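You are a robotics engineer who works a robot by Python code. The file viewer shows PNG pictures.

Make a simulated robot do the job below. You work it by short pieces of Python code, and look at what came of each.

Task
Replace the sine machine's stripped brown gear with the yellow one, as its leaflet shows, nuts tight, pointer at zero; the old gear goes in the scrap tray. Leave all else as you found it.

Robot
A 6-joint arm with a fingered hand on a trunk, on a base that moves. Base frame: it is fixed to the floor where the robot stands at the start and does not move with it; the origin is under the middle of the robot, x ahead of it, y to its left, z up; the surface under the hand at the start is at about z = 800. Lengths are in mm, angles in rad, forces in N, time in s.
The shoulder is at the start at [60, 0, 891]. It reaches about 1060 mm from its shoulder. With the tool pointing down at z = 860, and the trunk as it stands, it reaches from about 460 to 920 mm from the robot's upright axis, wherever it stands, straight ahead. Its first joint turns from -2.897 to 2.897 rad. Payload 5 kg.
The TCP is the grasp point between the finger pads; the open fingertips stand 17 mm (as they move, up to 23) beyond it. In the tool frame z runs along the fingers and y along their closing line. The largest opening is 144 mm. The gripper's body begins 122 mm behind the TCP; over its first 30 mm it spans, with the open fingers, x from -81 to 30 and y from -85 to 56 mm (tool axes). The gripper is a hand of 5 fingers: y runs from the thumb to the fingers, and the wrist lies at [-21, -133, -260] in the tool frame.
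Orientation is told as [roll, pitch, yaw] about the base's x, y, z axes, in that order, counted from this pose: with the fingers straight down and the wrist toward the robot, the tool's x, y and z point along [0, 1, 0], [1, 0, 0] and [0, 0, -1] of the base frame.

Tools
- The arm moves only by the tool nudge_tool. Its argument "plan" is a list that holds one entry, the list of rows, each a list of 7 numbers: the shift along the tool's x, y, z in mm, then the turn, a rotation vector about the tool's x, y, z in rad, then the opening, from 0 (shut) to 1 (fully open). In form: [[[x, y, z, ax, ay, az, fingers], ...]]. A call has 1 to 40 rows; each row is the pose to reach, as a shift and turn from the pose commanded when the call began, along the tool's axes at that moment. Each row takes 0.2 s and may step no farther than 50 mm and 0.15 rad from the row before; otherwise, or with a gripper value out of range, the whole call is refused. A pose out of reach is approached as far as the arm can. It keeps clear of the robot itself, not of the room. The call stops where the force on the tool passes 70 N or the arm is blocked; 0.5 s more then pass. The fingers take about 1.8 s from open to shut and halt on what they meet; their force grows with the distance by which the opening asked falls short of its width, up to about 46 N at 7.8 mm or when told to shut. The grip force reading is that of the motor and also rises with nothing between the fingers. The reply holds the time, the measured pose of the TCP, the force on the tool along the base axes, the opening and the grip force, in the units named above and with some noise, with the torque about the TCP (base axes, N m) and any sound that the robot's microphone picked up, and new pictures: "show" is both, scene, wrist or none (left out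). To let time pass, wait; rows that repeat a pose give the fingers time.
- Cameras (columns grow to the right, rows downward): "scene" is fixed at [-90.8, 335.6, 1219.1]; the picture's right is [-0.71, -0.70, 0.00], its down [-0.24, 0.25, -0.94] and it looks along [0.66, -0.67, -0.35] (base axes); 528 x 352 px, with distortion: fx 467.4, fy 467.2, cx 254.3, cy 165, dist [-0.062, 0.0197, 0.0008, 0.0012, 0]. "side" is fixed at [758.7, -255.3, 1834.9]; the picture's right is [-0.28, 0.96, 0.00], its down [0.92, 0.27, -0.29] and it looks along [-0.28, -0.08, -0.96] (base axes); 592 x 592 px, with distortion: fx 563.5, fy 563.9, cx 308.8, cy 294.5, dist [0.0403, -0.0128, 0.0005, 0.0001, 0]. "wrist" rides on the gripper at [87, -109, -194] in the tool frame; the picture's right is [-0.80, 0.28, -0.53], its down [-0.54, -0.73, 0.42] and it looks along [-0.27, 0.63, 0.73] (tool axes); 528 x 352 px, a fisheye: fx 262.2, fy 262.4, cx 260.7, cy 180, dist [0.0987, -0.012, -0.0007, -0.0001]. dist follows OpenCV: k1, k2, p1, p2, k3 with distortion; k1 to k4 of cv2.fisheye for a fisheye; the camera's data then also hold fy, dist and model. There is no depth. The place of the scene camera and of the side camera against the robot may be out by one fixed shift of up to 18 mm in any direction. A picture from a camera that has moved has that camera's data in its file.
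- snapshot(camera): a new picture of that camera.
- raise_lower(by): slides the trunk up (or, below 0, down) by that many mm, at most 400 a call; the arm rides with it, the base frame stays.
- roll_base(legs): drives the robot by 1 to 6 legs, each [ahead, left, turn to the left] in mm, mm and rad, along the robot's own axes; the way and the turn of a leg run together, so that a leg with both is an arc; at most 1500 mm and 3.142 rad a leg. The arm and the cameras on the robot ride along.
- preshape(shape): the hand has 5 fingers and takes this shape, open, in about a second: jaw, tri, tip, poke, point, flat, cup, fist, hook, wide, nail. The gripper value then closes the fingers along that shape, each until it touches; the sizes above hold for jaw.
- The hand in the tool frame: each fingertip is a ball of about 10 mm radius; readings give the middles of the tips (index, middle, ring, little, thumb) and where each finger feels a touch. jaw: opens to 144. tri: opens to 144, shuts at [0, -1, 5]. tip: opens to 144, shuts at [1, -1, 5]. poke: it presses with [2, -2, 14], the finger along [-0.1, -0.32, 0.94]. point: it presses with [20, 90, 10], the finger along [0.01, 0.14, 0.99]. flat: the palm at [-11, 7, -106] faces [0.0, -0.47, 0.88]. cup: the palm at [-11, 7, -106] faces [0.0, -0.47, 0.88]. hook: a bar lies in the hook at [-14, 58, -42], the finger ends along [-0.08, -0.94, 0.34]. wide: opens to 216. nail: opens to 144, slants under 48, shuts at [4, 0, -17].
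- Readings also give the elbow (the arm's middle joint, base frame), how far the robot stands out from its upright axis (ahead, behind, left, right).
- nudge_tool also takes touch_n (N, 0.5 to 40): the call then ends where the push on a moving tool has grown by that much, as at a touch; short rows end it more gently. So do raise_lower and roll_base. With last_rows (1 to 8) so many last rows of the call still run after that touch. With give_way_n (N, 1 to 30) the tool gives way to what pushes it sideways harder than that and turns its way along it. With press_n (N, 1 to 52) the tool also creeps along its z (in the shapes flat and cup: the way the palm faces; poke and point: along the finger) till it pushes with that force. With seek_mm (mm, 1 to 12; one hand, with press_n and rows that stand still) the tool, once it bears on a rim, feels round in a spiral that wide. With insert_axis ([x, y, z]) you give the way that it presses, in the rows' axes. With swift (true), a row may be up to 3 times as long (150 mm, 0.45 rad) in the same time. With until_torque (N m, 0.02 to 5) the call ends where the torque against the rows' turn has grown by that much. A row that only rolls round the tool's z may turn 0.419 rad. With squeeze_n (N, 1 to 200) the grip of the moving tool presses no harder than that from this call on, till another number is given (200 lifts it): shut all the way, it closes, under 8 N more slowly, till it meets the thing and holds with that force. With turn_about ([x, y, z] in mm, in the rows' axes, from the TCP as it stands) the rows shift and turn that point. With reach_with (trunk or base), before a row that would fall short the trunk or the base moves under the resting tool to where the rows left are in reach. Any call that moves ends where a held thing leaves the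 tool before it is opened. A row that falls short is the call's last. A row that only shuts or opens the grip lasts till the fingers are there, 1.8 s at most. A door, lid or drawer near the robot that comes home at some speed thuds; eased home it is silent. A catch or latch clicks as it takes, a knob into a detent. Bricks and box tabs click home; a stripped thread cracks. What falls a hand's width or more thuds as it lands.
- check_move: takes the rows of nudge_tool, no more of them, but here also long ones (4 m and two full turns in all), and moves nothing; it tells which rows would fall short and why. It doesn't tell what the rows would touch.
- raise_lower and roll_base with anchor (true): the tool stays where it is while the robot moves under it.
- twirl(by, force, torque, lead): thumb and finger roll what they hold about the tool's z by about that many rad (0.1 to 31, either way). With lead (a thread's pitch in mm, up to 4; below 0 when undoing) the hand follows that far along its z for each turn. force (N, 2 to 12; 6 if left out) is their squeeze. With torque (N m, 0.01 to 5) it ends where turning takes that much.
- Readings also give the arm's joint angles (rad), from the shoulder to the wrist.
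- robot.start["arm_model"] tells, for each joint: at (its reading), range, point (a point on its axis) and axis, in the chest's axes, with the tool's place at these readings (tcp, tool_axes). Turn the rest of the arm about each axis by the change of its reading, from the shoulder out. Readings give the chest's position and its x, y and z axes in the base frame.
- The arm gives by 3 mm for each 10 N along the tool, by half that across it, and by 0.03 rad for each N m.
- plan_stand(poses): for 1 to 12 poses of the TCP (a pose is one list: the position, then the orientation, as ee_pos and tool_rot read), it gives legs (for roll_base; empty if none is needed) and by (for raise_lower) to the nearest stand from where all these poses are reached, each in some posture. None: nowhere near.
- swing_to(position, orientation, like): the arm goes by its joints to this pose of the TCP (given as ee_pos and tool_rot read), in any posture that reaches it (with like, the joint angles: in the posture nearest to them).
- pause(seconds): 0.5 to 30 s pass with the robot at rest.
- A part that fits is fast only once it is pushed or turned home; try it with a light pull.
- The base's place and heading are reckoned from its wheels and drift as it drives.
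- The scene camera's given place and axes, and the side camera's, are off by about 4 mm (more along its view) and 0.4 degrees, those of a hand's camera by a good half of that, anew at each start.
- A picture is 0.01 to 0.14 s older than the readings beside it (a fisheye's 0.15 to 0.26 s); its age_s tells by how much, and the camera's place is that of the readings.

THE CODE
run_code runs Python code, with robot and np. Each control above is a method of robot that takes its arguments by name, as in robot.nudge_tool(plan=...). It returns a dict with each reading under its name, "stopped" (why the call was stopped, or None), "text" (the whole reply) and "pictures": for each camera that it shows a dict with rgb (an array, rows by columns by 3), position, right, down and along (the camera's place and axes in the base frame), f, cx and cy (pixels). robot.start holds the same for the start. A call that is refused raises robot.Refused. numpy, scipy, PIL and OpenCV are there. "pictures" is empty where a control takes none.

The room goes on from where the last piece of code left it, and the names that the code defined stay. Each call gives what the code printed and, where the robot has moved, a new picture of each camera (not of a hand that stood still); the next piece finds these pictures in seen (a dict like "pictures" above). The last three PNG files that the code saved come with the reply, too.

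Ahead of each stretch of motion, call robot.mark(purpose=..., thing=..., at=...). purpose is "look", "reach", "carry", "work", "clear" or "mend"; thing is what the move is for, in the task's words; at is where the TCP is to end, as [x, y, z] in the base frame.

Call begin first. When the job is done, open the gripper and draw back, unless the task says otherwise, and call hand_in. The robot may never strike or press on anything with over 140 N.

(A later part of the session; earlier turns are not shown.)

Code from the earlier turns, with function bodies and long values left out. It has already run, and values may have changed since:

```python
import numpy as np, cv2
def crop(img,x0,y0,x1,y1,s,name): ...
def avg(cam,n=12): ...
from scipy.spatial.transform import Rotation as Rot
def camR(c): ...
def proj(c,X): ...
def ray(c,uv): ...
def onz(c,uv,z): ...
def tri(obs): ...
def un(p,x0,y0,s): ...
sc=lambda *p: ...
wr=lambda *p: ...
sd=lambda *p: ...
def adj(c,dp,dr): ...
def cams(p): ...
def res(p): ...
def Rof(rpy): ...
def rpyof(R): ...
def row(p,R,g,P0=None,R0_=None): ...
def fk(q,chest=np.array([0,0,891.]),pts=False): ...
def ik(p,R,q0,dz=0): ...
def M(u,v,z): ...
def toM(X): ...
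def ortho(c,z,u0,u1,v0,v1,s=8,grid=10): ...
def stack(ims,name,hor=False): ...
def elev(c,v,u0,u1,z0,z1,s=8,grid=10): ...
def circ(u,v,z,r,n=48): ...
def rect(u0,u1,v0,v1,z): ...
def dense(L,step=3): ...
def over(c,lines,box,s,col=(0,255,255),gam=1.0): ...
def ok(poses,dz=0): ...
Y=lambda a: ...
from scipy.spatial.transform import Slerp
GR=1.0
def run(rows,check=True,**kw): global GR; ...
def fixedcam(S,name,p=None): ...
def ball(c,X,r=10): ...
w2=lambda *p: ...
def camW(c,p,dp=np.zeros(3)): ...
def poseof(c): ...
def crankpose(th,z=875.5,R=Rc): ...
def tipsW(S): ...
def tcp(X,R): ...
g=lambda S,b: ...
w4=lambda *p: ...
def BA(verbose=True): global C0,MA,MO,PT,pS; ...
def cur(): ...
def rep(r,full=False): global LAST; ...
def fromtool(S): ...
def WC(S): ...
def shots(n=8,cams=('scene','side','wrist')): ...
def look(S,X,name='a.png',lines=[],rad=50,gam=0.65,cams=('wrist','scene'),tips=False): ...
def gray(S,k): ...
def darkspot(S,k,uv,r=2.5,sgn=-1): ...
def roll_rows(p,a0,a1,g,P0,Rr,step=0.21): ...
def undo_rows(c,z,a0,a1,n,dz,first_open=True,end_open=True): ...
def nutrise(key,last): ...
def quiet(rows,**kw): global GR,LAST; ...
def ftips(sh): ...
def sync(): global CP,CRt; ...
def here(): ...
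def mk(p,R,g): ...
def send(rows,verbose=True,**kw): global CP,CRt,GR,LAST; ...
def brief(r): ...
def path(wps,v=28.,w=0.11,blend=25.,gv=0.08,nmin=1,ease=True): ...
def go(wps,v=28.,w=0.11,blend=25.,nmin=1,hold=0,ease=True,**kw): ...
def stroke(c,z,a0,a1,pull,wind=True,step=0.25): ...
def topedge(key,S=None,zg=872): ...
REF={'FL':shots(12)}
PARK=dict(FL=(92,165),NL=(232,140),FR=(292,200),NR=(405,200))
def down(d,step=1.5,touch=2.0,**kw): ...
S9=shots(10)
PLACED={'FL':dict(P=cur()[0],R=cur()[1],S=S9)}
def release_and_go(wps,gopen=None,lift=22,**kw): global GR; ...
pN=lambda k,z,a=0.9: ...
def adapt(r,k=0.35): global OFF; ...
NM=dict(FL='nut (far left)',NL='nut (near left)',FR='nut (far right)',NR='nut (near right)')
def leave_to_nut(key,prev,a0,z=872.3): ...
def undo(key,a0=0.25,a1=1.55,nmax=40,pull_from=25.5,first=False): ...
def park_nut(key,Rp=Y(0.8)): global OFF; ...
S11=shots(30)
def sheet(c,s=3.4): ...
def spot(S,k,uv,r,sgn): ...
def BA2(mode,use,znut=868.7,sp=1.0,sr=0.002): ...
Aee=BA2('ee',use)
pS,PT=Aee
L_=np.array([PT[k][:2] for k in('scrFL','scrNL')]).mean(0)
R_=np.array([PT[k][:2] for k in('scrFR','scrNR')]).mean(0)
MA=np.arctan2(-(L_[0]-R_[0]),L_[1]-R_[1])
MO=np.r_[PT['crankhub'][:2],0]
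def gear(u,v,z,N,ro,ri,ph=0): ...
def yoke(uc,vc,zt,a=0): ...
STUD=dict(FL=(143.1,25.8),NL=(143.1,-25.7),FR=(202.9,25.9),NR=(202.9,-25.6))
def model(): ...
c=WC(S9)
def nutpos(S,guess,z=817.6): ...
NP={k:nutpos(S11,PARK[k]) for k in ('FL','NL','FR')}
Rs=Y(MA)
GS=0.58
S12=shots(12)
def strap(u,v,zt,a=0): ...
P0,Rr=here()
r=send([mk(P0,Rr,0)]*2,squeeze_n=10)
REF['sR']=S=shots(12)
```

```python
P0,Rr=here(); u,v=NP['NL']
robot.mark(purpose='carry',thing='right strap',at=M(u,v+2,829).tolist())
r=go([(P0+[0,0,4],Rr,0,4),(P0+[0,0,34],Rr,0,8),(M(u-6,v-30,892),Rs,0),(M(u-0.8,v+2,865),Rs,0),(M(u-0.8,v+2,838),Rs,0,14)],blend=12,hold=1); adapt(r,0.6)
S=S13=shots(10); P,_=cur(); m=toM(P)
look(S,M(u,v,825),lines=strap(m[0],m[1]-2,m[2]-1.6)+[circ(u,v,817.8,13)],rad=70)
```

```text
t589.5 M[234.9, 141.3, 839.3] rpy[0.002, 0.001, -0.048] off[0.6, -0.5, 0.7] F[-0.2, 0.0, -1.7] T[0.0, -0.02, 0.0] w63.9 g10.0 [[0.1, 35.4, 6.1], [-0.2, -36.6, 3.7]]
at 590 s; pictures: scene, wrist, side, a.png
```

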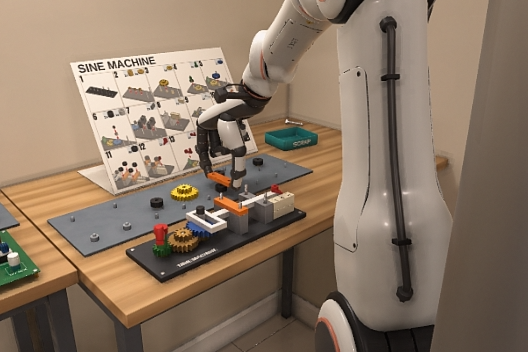

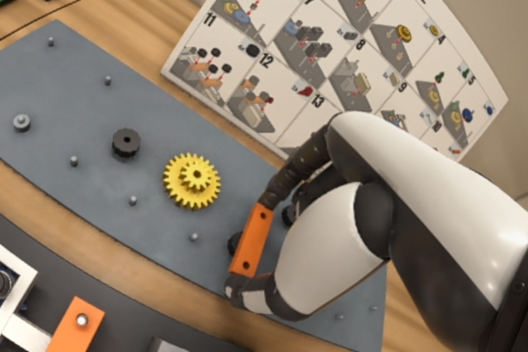

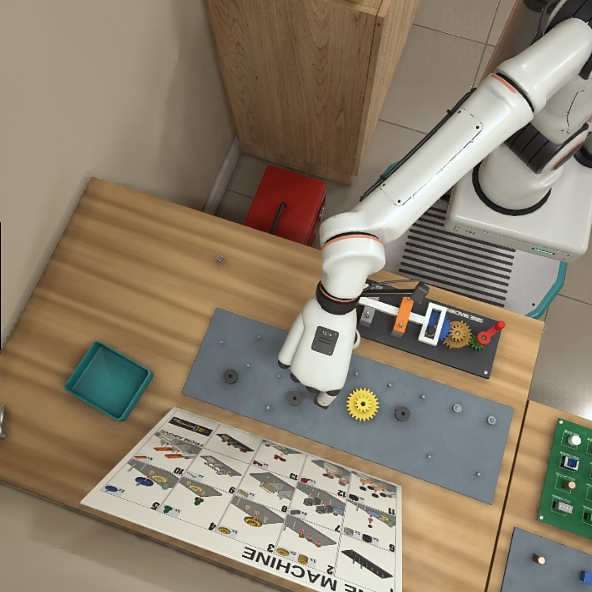

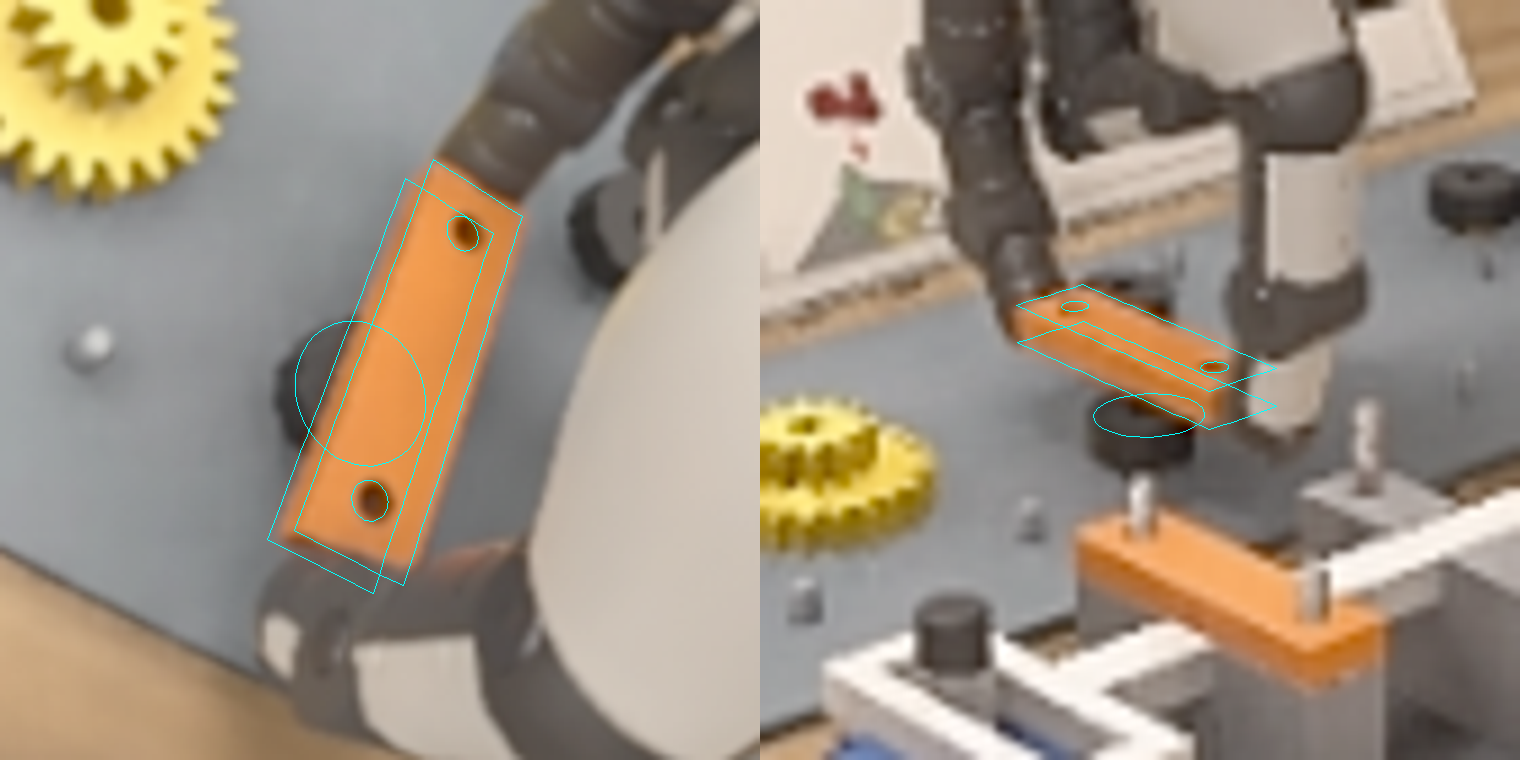

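```python
def lower_to(p,R,step=1.5,touch=2.0,**kw):
    P0,Rr=here(); n=max(1,int(np.ceil(abs(P0[2]-p[2])/step))); rows=[]
    for i in range(n):
        f=(i+1)/n; fl=min(1,(i+1)/min(n,3)); q=np.r_[P0[:2]+(p[:2]-P0[:2])*fl,P0[2]+(p[2]-P0[2])*f]
        rows.append(mk(q,Slerp([0,1],Rot.from_matrix([Rr,R]))(fl).as_matrix(),GR))
    return send(rows,touch_n=touch,**kw)
def letgo(g):
    P0,Rr=here(); send([mk(P0,Rr,0)],squeeze_n=2,verbose=False); return send([mk(P0,Rr,g)])
r=lower_to(M(233.8,140.3,822),Rs,touch=2.0)
PLACED['sR']=dict(P=cur()[0],R=cur()[1],S=shots(8))
robot.mark(purpose='clear',thing='right strap',at=(here()[0]+[0,0,30]).tolist())
letgo(GS)
S=shots(8); m=toM(PLACED['sR']['P']); PLACED['sR']['S2']=S
a=look(PLACED['sR']['S'],M(234,139,825),lines=strap(m[0],m[1]-2,827.3),rad=70)
b=look(S,M(234,139,825),lines=strap(m[0],m[1]-2,827.3),rad=70); stack([a,b],'a.png').resize((1216,1216)).save('a.png')
```

```text
t591.6 M[233.8, 140.3, 831.7] rpy[0.002, 0.001, -0.048] off[0.2, -0.4, 1.6] F[-0.5, 0.5, 0.4] T[0.02, 0.01, 0.02] w64.4 g10.3 [[-0.1, 33.6, 5.5], [-0.2, -38.4, 3.7]]  stopped in row 8: the force on the tool changed by as much as was asked; the commanded pos
t593.8 M[233.9, 140.4, 831.6] rpy[0.002, 0.001, -0.048] off[0.3, -0.5, 1.5] F[0.0, -0.2, 0.1] T[-0.01, 0.01, -0.01] w84.0 g0.0  {'mean force': [0.15, -0.12, 0.11]}
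at 594 s; pictures: scene, wrist, side, a.png
```

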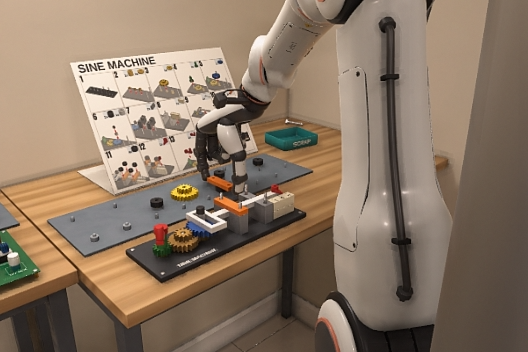

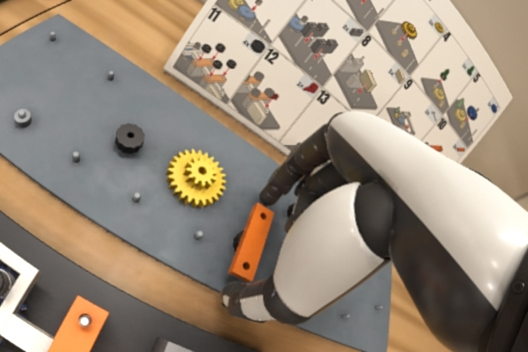

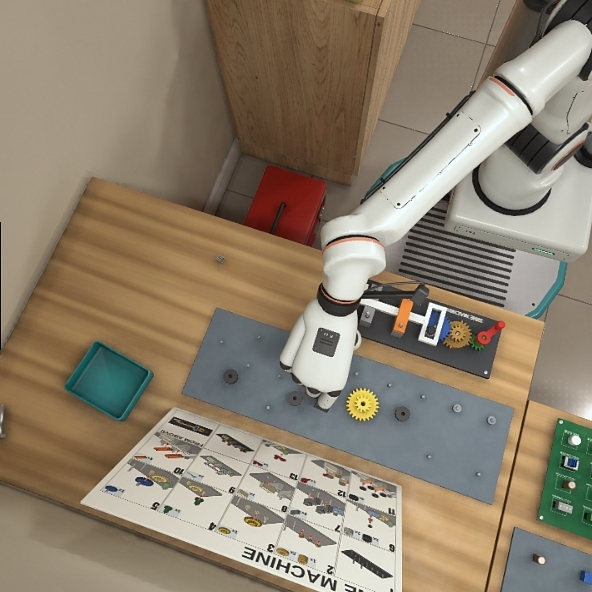

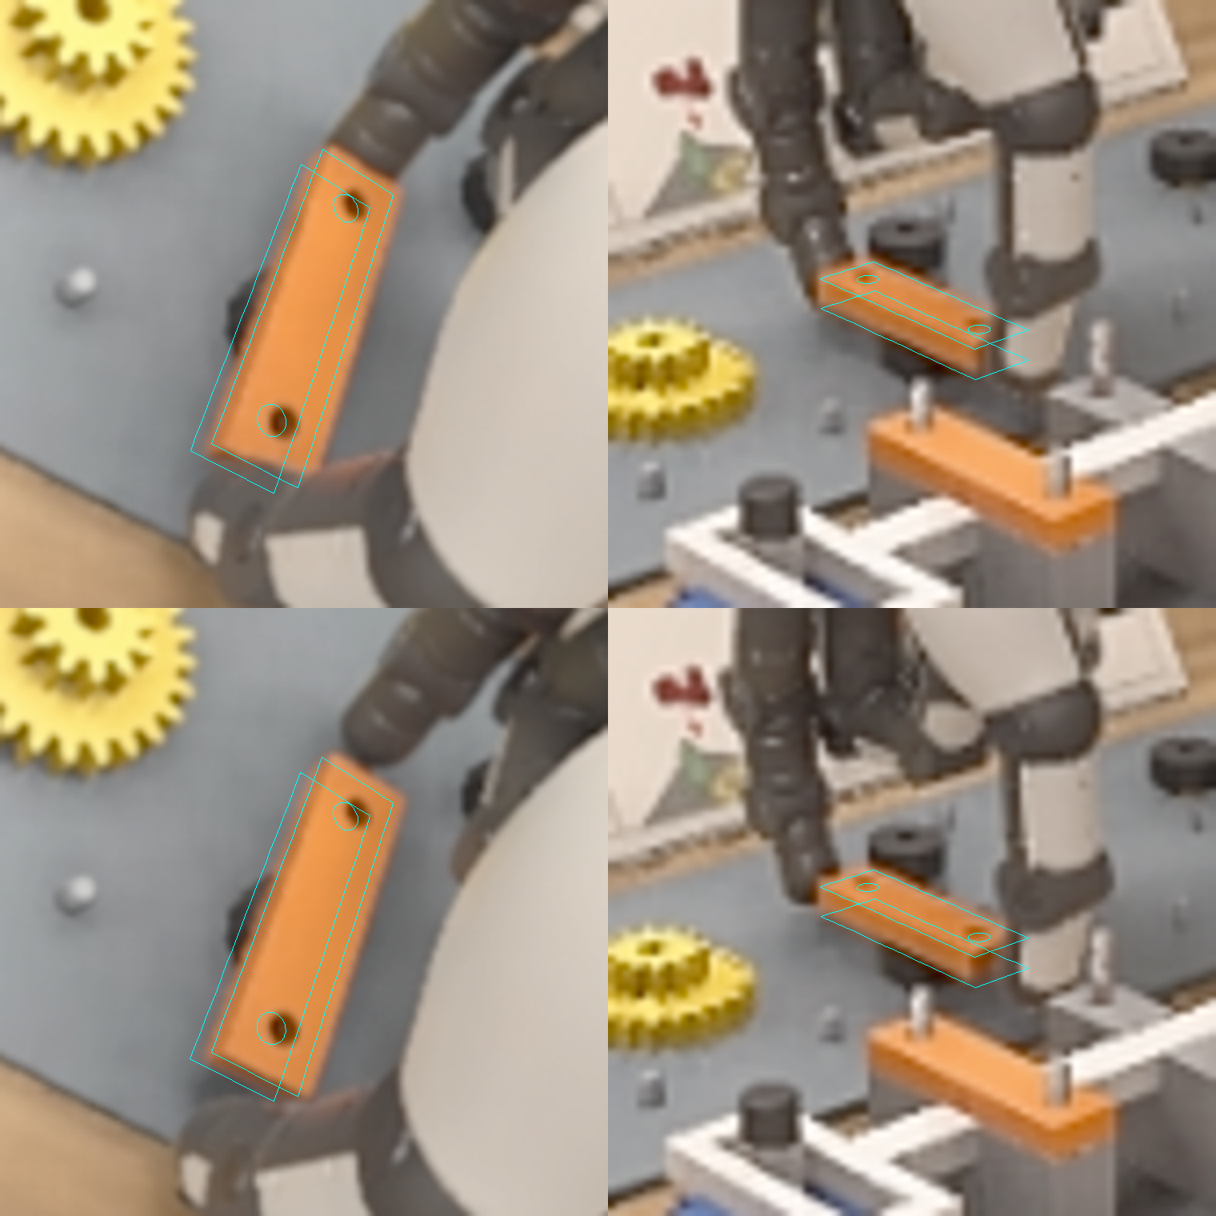

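```python
OFF=np.array([0.6,-0.4,0.0])
P0,Rr=here(); robot.mark(purpose='reach',thing='left strap',at=M(143.3,1,856.3).tolist())
r=go([(P0+[0,0,28],Rr,GS,12),(M(215,110,895),Rs,GS),(M(143.3,1,905),Rs,GS),(M(143.3,1,876),Rs,GS,12)],blend=15); adapt(r,0.5)
r=go([(M(143.3,1,856.3),Rs,GS)],v=7,touch_n=4)
assert not r['stopped']
P0,Rr=here(); r=send([mk(P0,Rr,0)]*2,squeeze_n=10)
REF['sL']=S=shots(12); look(S,M(143,0,855),lines=strap(143.2,0,855),rad=70,tips=True,name='b.png')
assert 58<r['width']<72
u,v=NP['FL']-[1.2,0]
robot.mark(purpose='carry',thing='left strap',at=M(u,v+1.5,830).tolist())
r=go([(P0+[0,0,4],Rr,0,4),(P0+[0,0,34],Rr,0,8),(M(u+8,v-30,892),Rs,0),(M(u,v+1.5,865),Rs,0),(M(u,v+1.5,838),Rs,0,14)],blend=12,hold=1); adapt(r,0.5)
S=shots(10); P,_=cur(); m=toM(P)
look(S,M(u,v,825),lines=strap(m[0],m[1]-1.5,m[2]-1.6)+[circ(u,v,817.8,13)],rad=70)
```

```text
t596.9 M[142.3, -0.3, 876.7] rpy[0.002, 0.001, -0.048] off[-0.6, 0.6, 0.7] F[-0.9, -0.2, -0.4] T[0.01, -0.04, -0.02] w84.0 g0.0   
t598.3 M[143.0, 0.7, 856.9] rpy[0.002, 0.001, -0.048] off[-0.3, 0.5, 1.0] F[-0.5, -0.2, 0.5] T[-0.02, 0.04, -0.03] w84.0 g0.1   
t600.0 M[142.9, 0.6, 857.0] rpy[0.002, 0.001, -0.048] off[-0.4, 0.6, 1.1] F[0.3, -0.3, 0.9] T[0.0, 0.02, -0.01] w64.5 g10.1 [[0.0, 33.9, 5.8], [0.4, -38.4, 4.4]] {'mean force': [-0.18, -0.13, 0.14]} 
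t603.6 M[92.0, 168.4, 837.3] rpy[0.002, 0.003, -0.048] off[0.9, -0.1, -0.3] F[-0.4, 0.3, -0.5] T[-0.01, 0.01, 0.0] w64.7 g9.8 [[0.0, 34.1, 6.0], [1.0, -38.9, 3.6]]
at 604 s; pictures: scene, wrist, side, b.png, a.png
```

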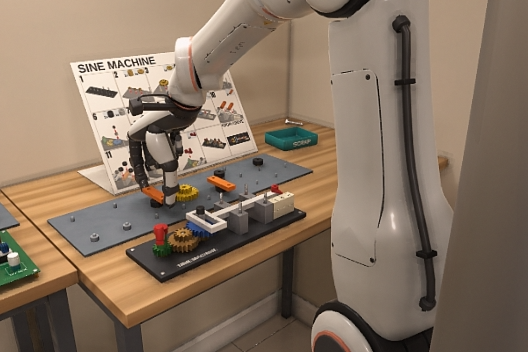

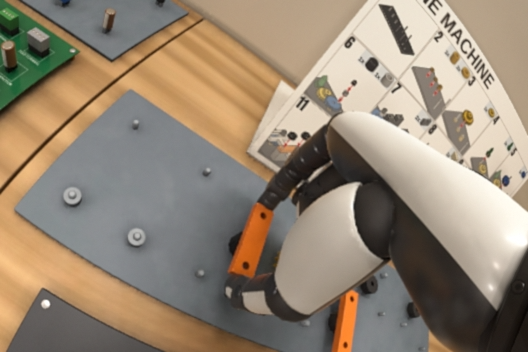

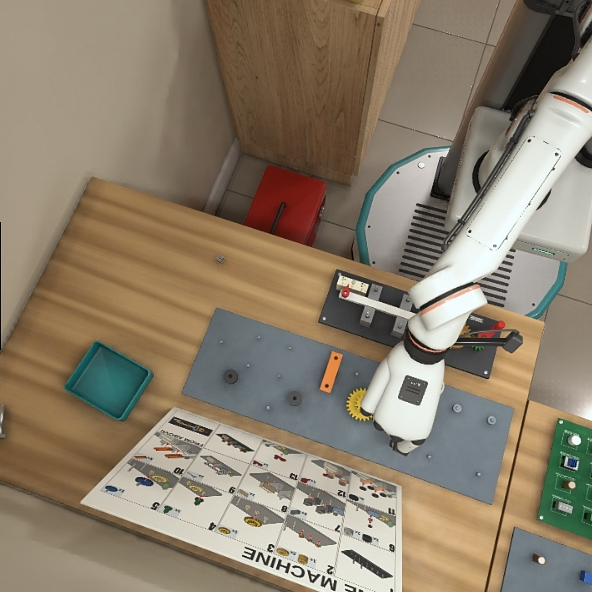

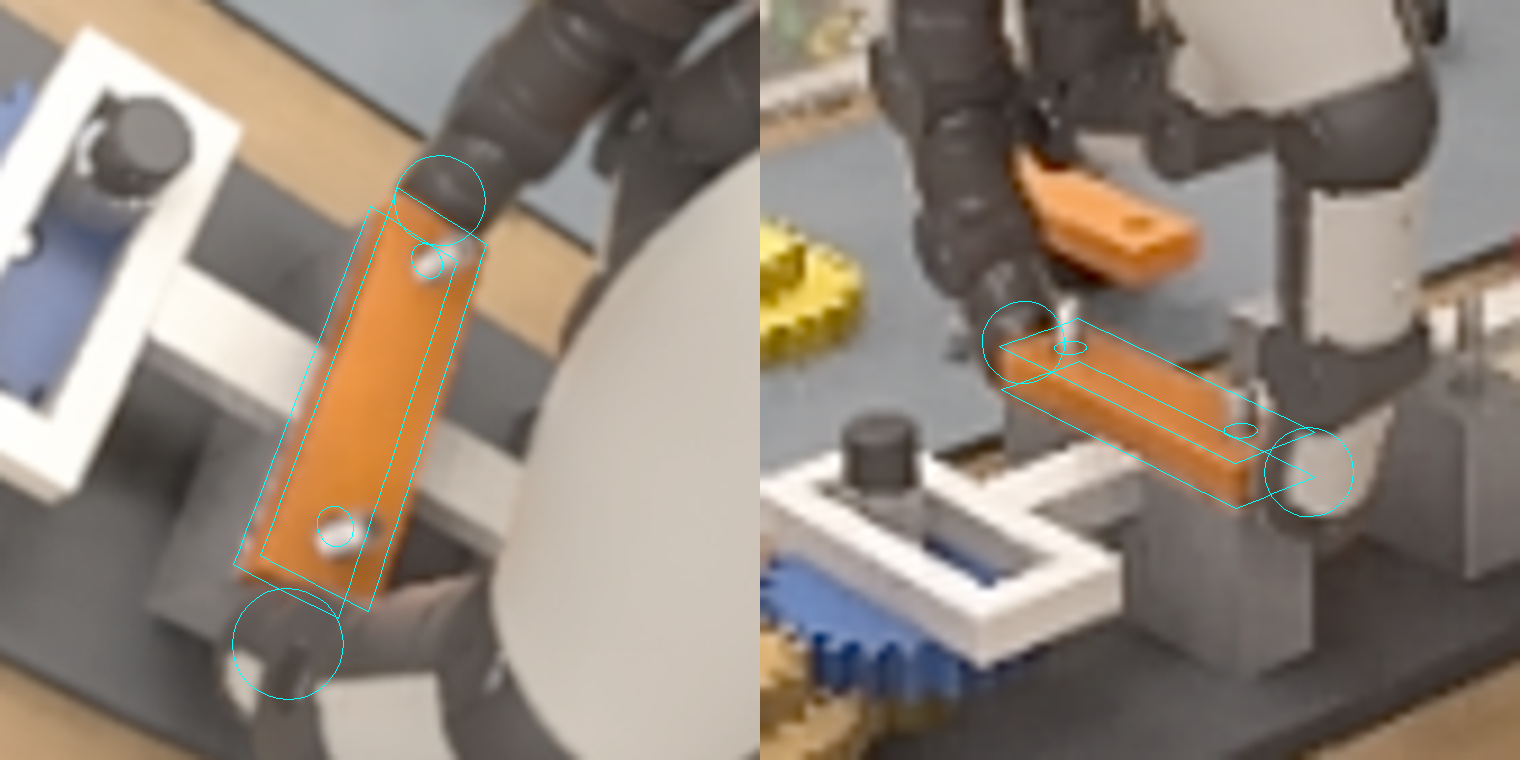

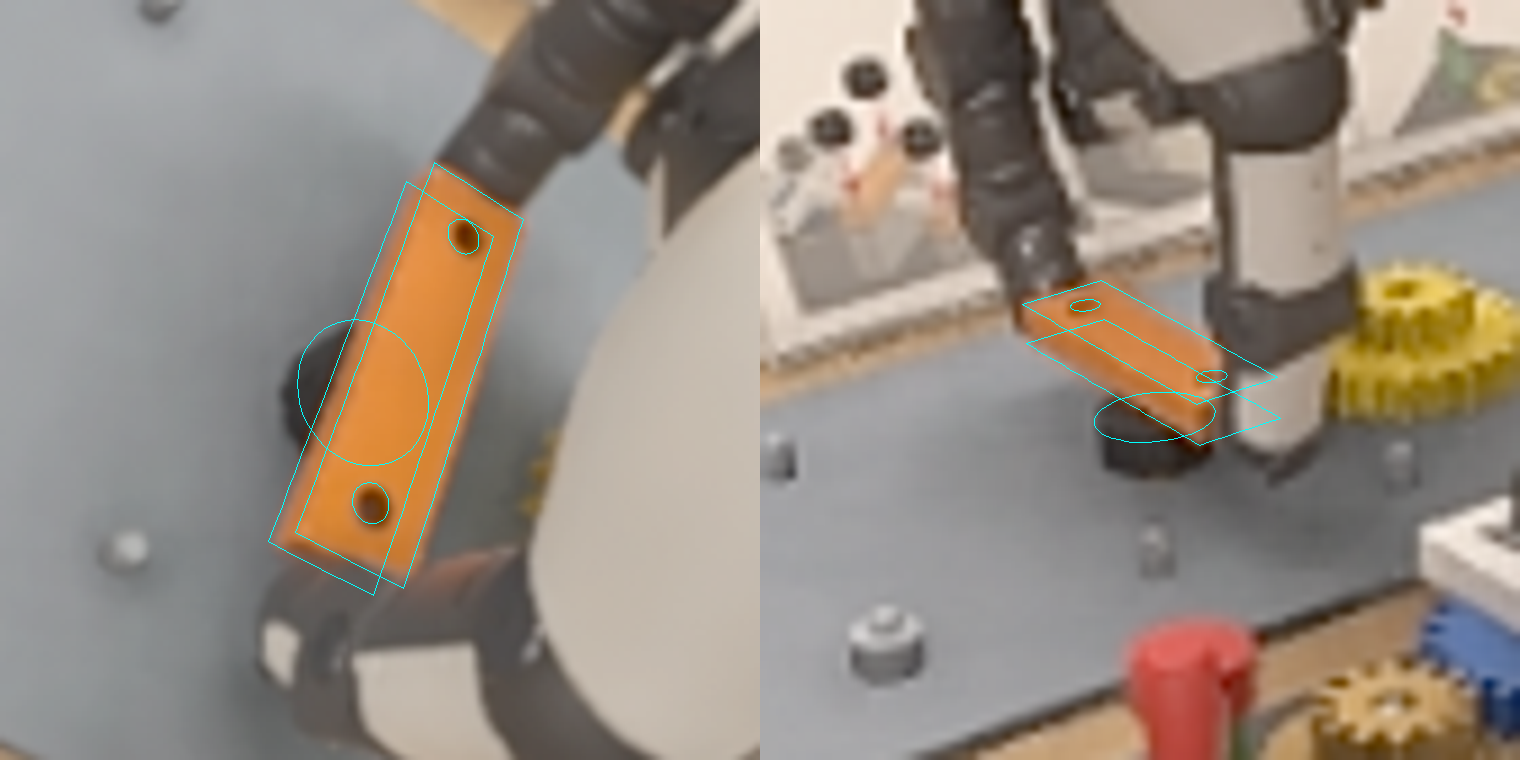

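```python
r=lower_to(M(91.8,167,822),Rs,touch=2.0)
PLACED['sL']=dict(P=cur()[0],R=cur()[1],S=shots(8))
robot.mark(purpose='clear',thing='left strap',at=(here()[0]+[0,0,30]).tolist())
letgo(GS); PLACED['sL']['S2']=shots(8)
GY=0.19
P0,Rr=here(); robot.mark(purpose='reach',thing='yoke',at=M(165.5,0.5,846).tolist())
r=go([(P0+[0,0,28],Rr,GS,12),(M(110,130,895),Rs,0.5),(M(165.5,0.5,905),Rs,GY),(M(165.5,0.5,872),Rs,GY,12)],blend=15,hold=2); adapt(r,0.5)
print(r['fingertips'])
S=S14=shots(12); look(S,M(165,0,855),lines=yoke(88.7,0,845.3)+[rect(133.1,153.1,-35.7,35.7,845.5),rect(192.9,212.9,-35.7,35.7,845.5)],rad=90,tips=True)
```

```text
t605.6 M[92.7, 166.4, 830.2] rpy[0.002, 0.001, -0.048] off[-0.3, -0.9, 0.4] F[-0.2, 0.4, 0.4] T[0.01, 0.0, 0.06] w64.7 g10.5 [[0.3, 34.1, 5.6], [0.3, -37.5, 3.6]]  stopped in row 8: the force on the tool changed by as much as was asked; the commanded pos
t607.8 M[92.7, 166.5, 830.1] rpy[0.002, 0.001, -0.048] off[-0.2, -0.9, 0.3] F[0.4, 0.2, -0.2] T[-0.03, 0.0, 0.01] w82.7 g0.0  {'mean force': [-0.07, 0.07, 0.13]} 
t611.7 M[165.8, 0.2, 872.5] rpy[0.002, 0.001, -0.048] off[0.2, -0.3, 0.6] F[0.7, -0.4, 0.5] T[0.04, -0.01, 0.01] w27.1 g0.0  {'mean force': [0.27, -0.22, -0.27]} 
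[[1.3, 22.8, 5.6], [-12.2, -6.2, -67.8], [-34.7, -9.3, -80.2], [-51.5, -10.6, -87.9], [-0.5, -24.8, 4.0]]
at 612 s; pictures: scene, wrist, side, a.png
```

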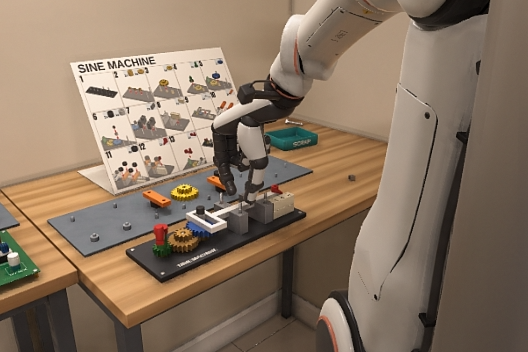

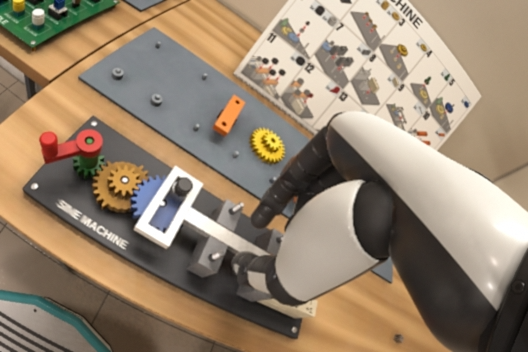

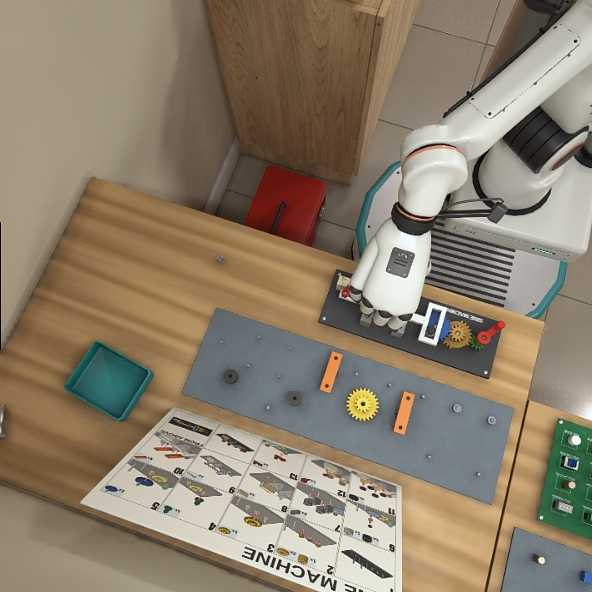

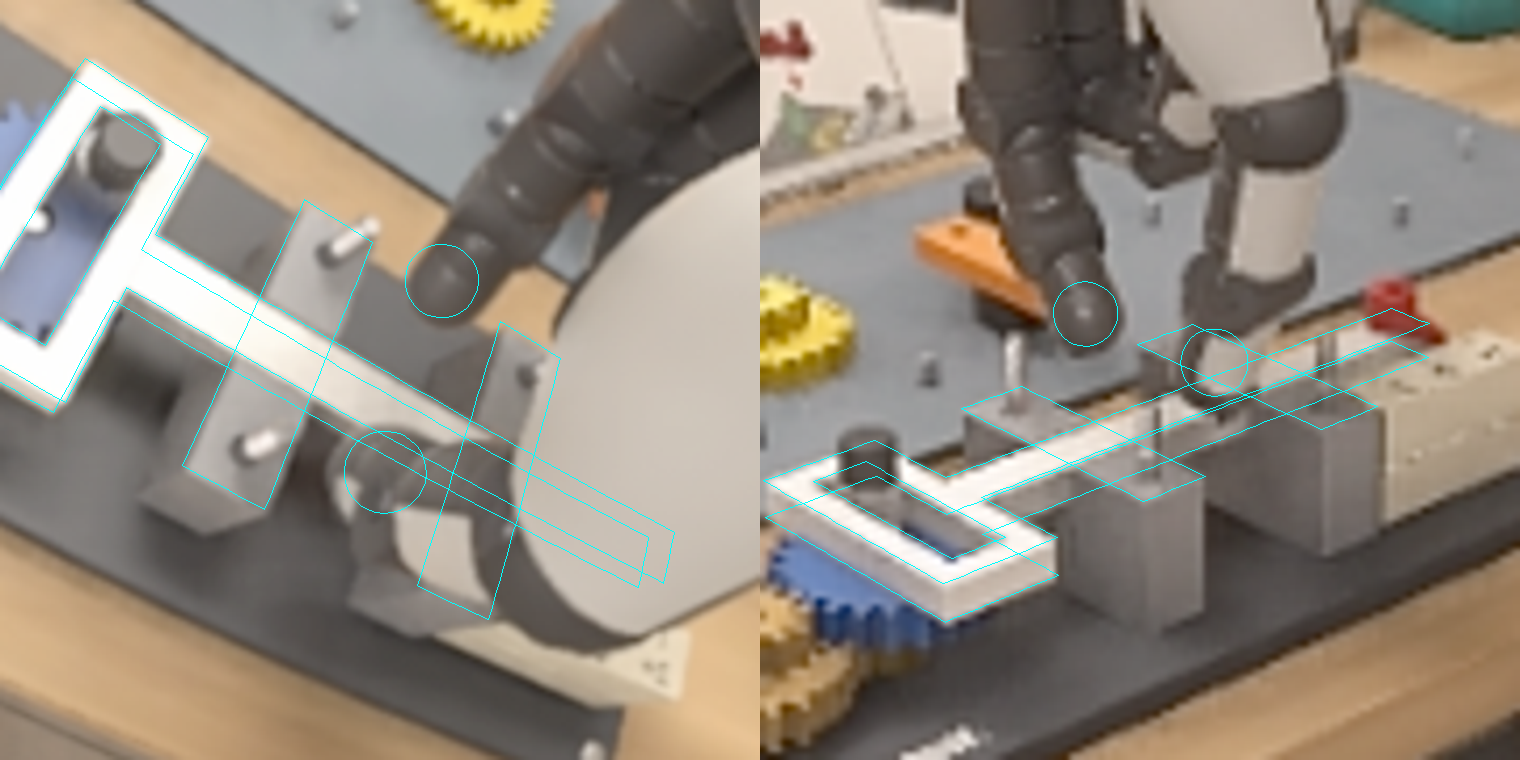

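```python
r=go([(M(165.3,0.7,845.3),Rs,GY)],v=6,touch_n=3)
assert not r['stopped']
P0,Rr=here(); r=send([mk(P0,Rr,0)]*2,squeeze_n=22); print(r['fingertips'])
REF['yoke']=shots(12)
robot.mark(purpose='carry',thing='yoke',at=M(345,204,829).tolist())
r=go([(P0+[0,0,6],Rr,0,2)],ease=False,hold=1)
S=S15=shots(12); dz=S['P'][2]-REF['yoke']['P'][2]
a=look(REF['yoke'],M(150,0,845),lines=yoke(88.7,0,845.3),rad=110)
b=look(S,M(150,0,845),lines=yoke(88.7,0,845.3+dz),rad=110); stack([a,b],'a.png').resize((1400,1400)).save('a.png')
```

```text
t613.4 M[164.7, -0.3, 845.8] rpy[0.002, 0.001, -0.048] off[-0.6, 0.5, 0.8] F[-1.0, -1.0, -0.1] T[-0.01, -0.02, -0.01] w26.9 g0.0   
t615.1 M[165.8, -0.6, 844.8] rpy[-0.001, -0.001, -0.053] off[-1.0, -0.5, -0.2] F[0.8, -4.2, 0.3] T[-0.01, 0.02, -0.16] w8.8 g22.2 [[7.1, 7.3, 4.3], [2.1, -7.8, 3.1]] {'mean force': [0.28, -0.84, -0.16]} 
[[6.3, 10.1, 4.5], [-11.2, -5.3, -77.1], [-35.0, -8.9, -87.7], [-51.0, -10.2, -96.1], [1.5, -13.5, 2.5]]
t616.3 M[164.2, 0.4, 849.9] rpy[-0.003, 0.0, -0.045] off[0.1, 1.0, -1.1] F[0.0, -3.8, -0.9] T[-0.03, 0.02, -0.1] w7.4 g22.3 [[7.0, 7.4, 5.1], [2.6, -7.6, 2.5]]
at 616 s; pictures: scene, wrist, side, a.png
```

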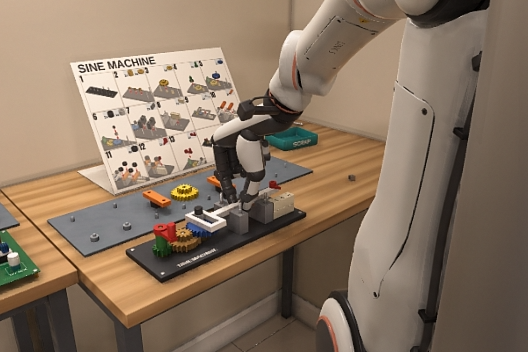

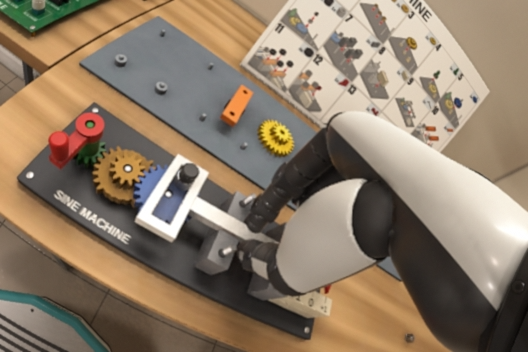

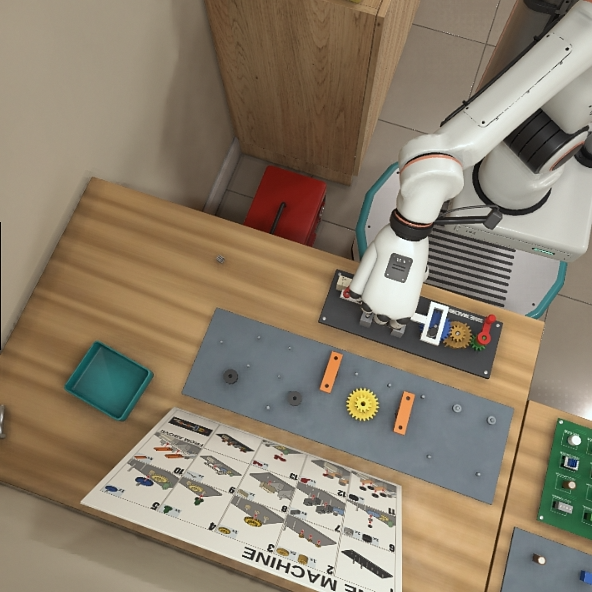

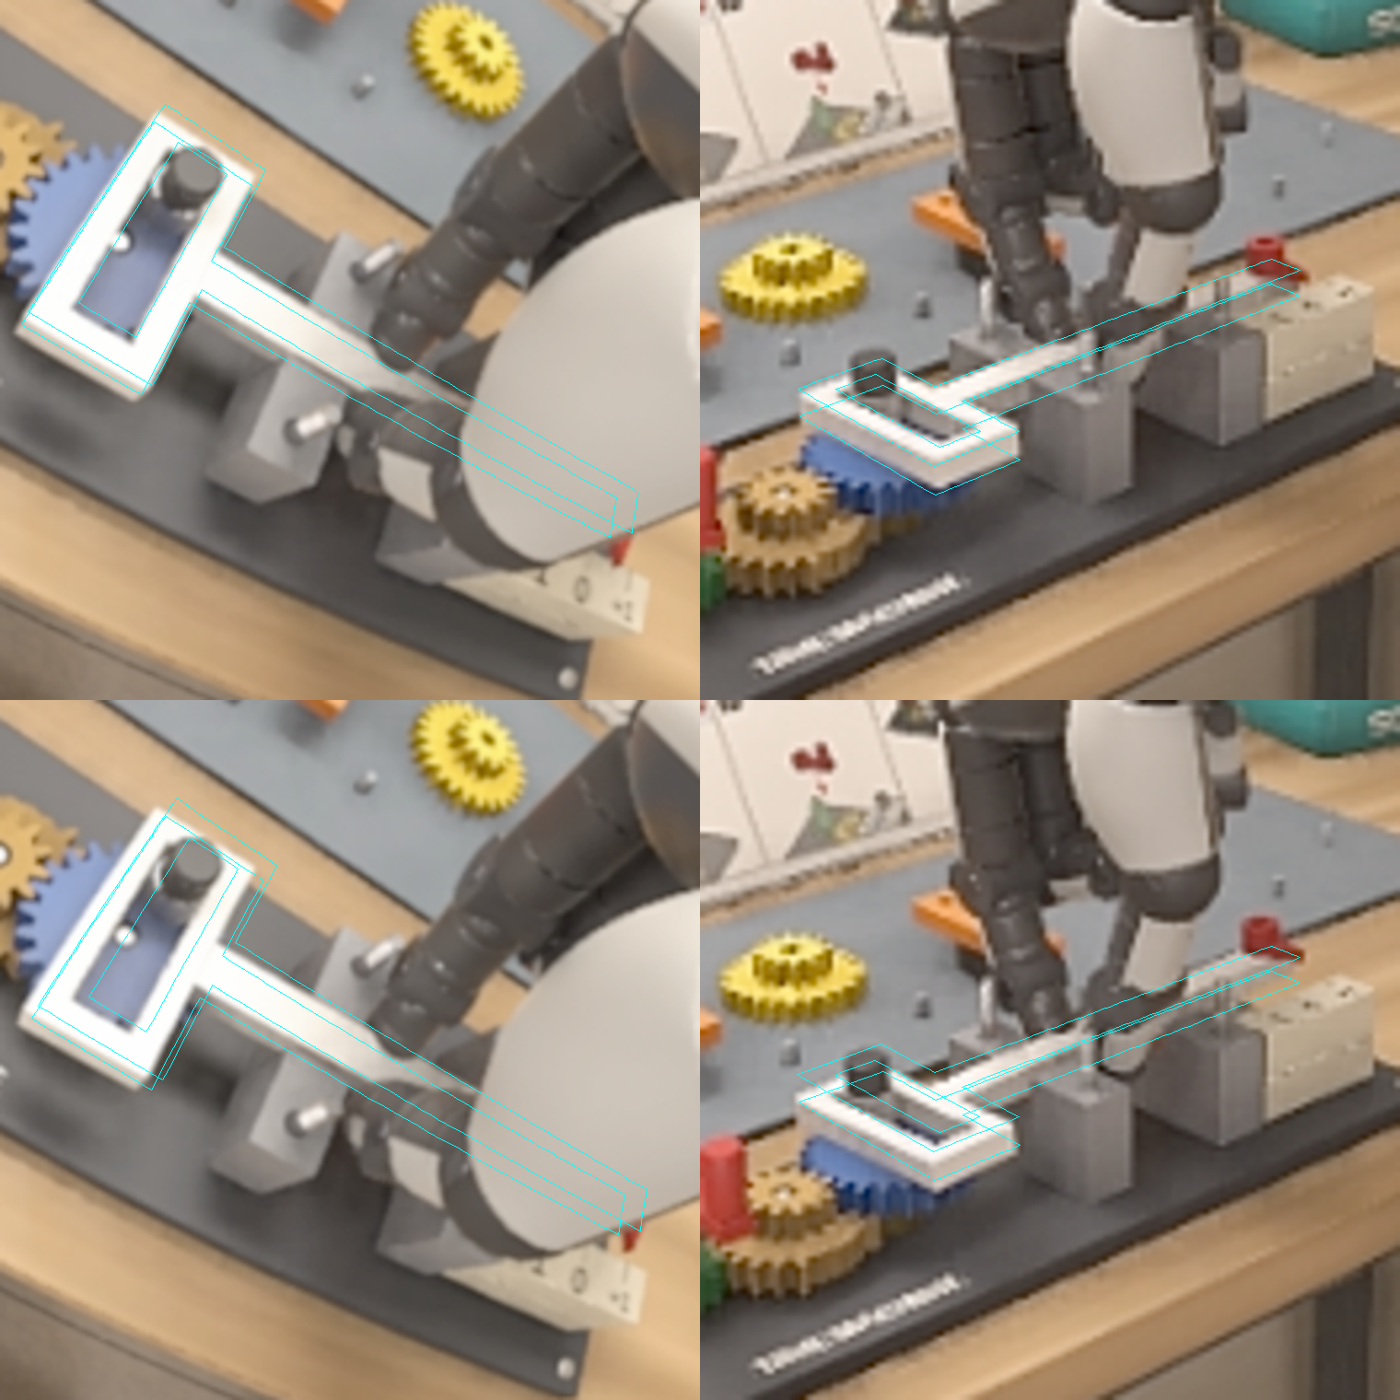

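```python
robot.mark(purpose='mend',thing='yoke',at=M(164.5,0.5,845.3).tolist())
r=go([(P0+[0,0,-0.3],Rr,0,2)],ease=False)
letgo(0.16)
P0,Rr=here(); r=send([mk(P0+[0.3,0.5,0],Rr,0)]*3,squeeze_n=10); print(r['fingertips'])
REF['yoke']=shots(12)
P0,Rr=here(); robot.mark(purpose='carry',thing='yoke',at=M(345,204,829).tolist())
r=go([(P0+[0,0,6],Rr,0,2)],ease=False,hold=1)
S=S15=shots(12); dz=S['P'][2]-REF['yoke']['P'][2]
a=look(REF['yoke'],M(150,0,845),lines=yoke(87.5,0,845.3),rad=110)
b=look(S,M(150,0,845),lines=yoke(87.5,0,845.3+dz),rad=110); stack([a,b],'a.png').resize((1400,1400)).save('a.png')
```

```text
t617.4 M[166.1, -0.5, 845.2] rpy[-0.001, 0.0, -0.044] off[-0.9, -0.9, 0.5] F[0.6, -1.6, 1.1] T[-0.02, 0.01, -0.04] w7.5 g22.1 [[7.4, 7.7, 4.5], [3.9, -7.8, 4.4]]  
t619.6 M[165.8, -1.3, 845.1] rpy[0.001, 0.001, -0.044] off[-1.7, -0.5, 0.4] F[0.3, 0.3, 0.0] T[-0.01, 0.01, -0.01] w25.1 g0.1  {'mean force': [0.23, -0.38, 0.13]} 
t621.9 M[164.7, 0.4, 844.9] rpy[0.001, 0.001, -0.044] off[-0.2, -0.0, 0.2] F[1.3, -0.3, 1.2] T[0.0, -0.01, 0.03] w7.4 g10.3 [[0.9, 4.5, 5.9], [0.2, -8.9, 4.8]] {'mean force': [1.03, -0.11, 0.44]} 
[[1.9, 12.4, 5.9], [-12.3, -3.8, -82.1], [-35.5, -7.4, -91.8], [-52.0, -7.7, -99.5], [-0.5, -18.6, 4.5]]
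t622.8 M[164.5, 0.9, 849.5] rpy[0.001, 0.001, -0.044] off[0.3, 0.2, -1.2] F[0.6, 0.1, 0.0] T[-0.04, 0.01, 0.04] w7.4 g10.3 [[1.1, 5.1, 6.0], [-0.2, -8.7, 3.8]]
at 623 s; pictures: scene, wrist, side, a.png
```

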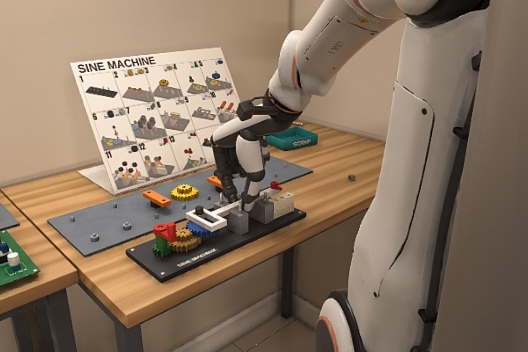

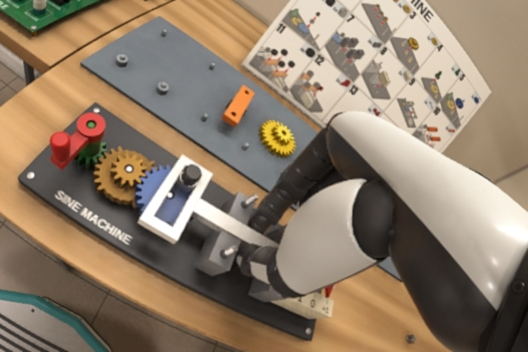

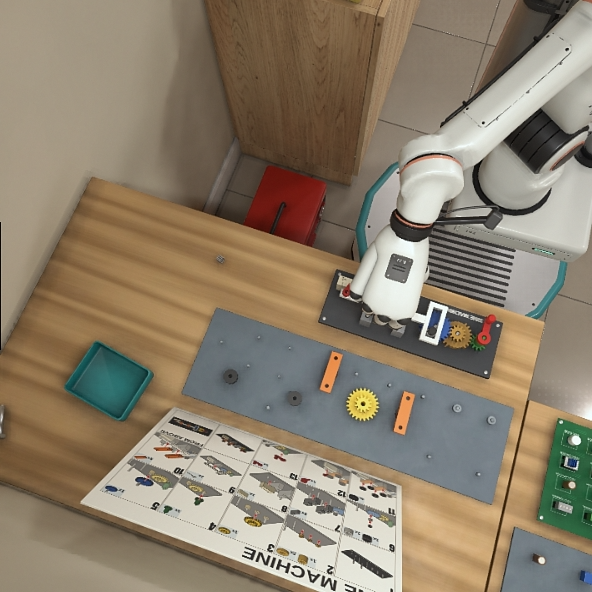

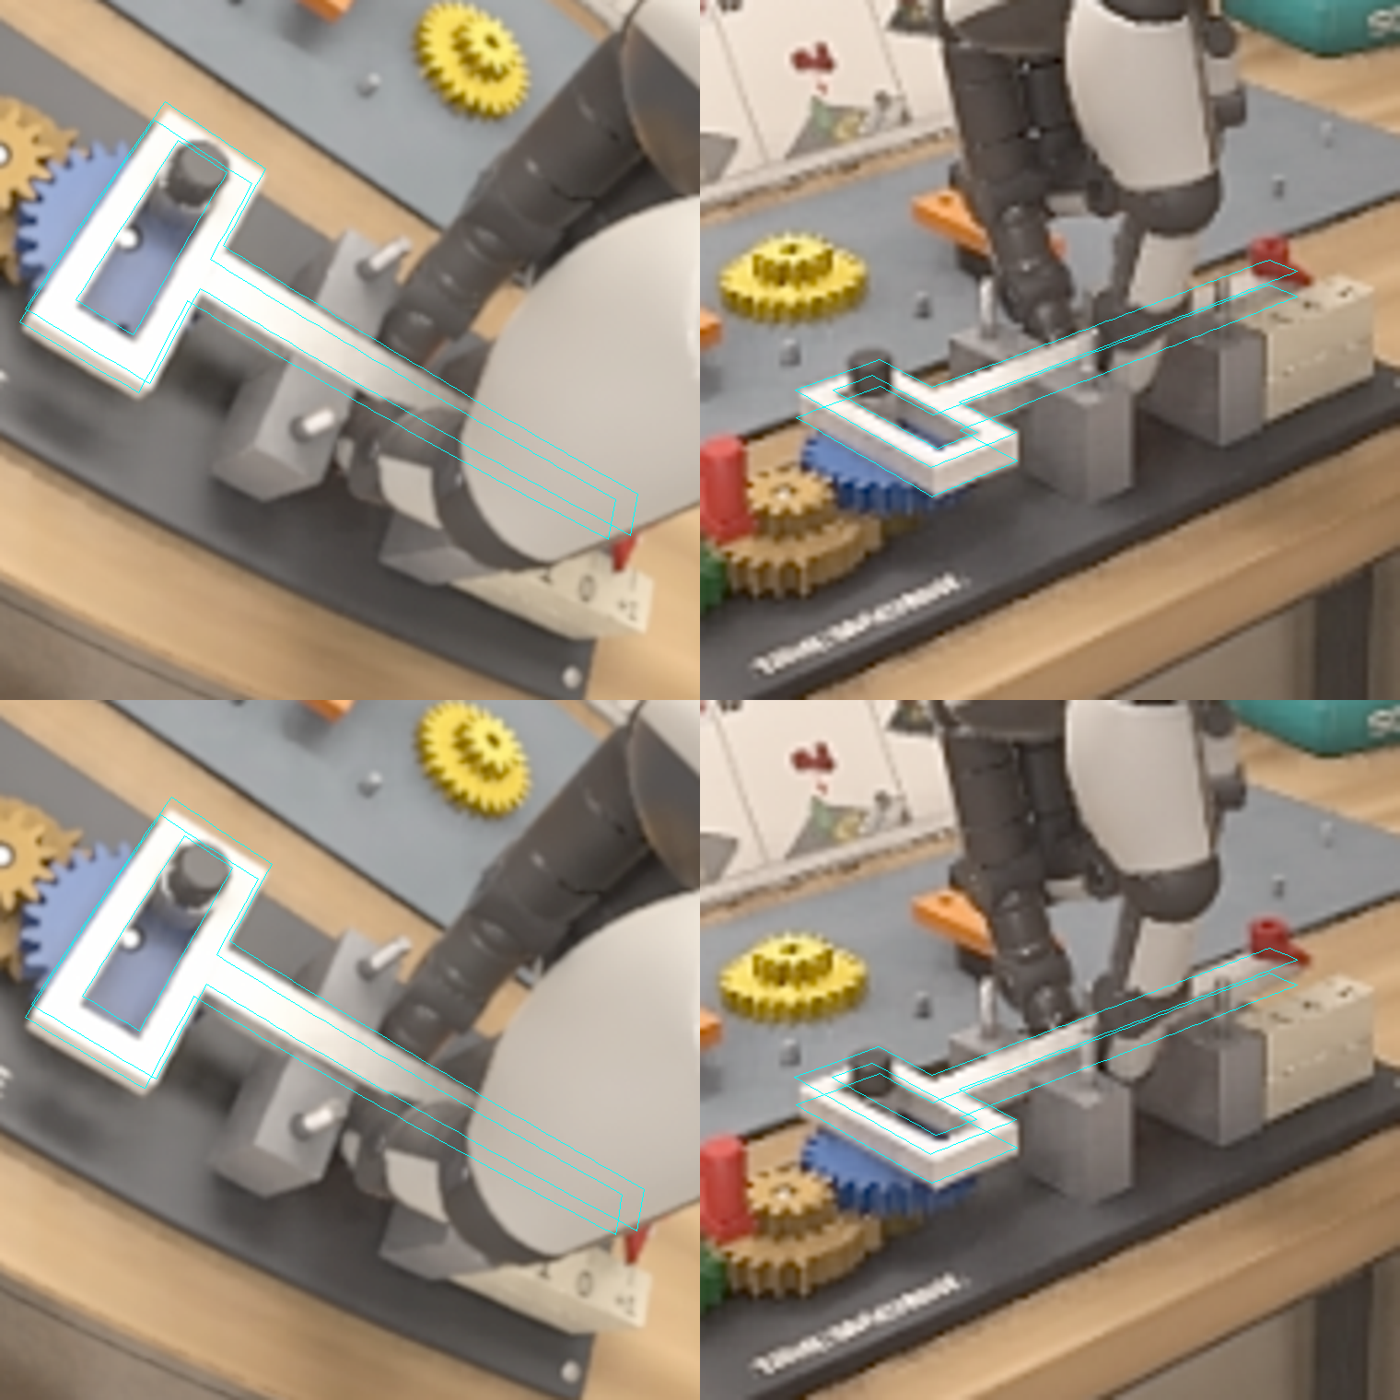

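```python
P1,Rr=here()
r=go([(P1+[0.4,0,20],Rr,0,4),(P1+[0.4,0,38],Rr,0,6)],touch_n=3,hold=1)
S=S16=shots(12); dz=S['P'][2]-REF['yoke']['P'][2]
look(S,M(150,0,875),lines=yoke(87.5,0,845.3+dz),rad=120)
```

```text
t625.6 M[163.8, 0.6, 888.5] rpy[0.001, 0.001, -0.044] off[-0.4, 0.9, -0.2] F[-0.4, 0.1, 0.3] T[-0.01, 0.01, 0.02] w7.3 g9.9 [[2.1, 5.5, 5.6], [0.2, -8.6, 3.2]]
at 626 s; pictures: scene, wrist, side, a.png
```

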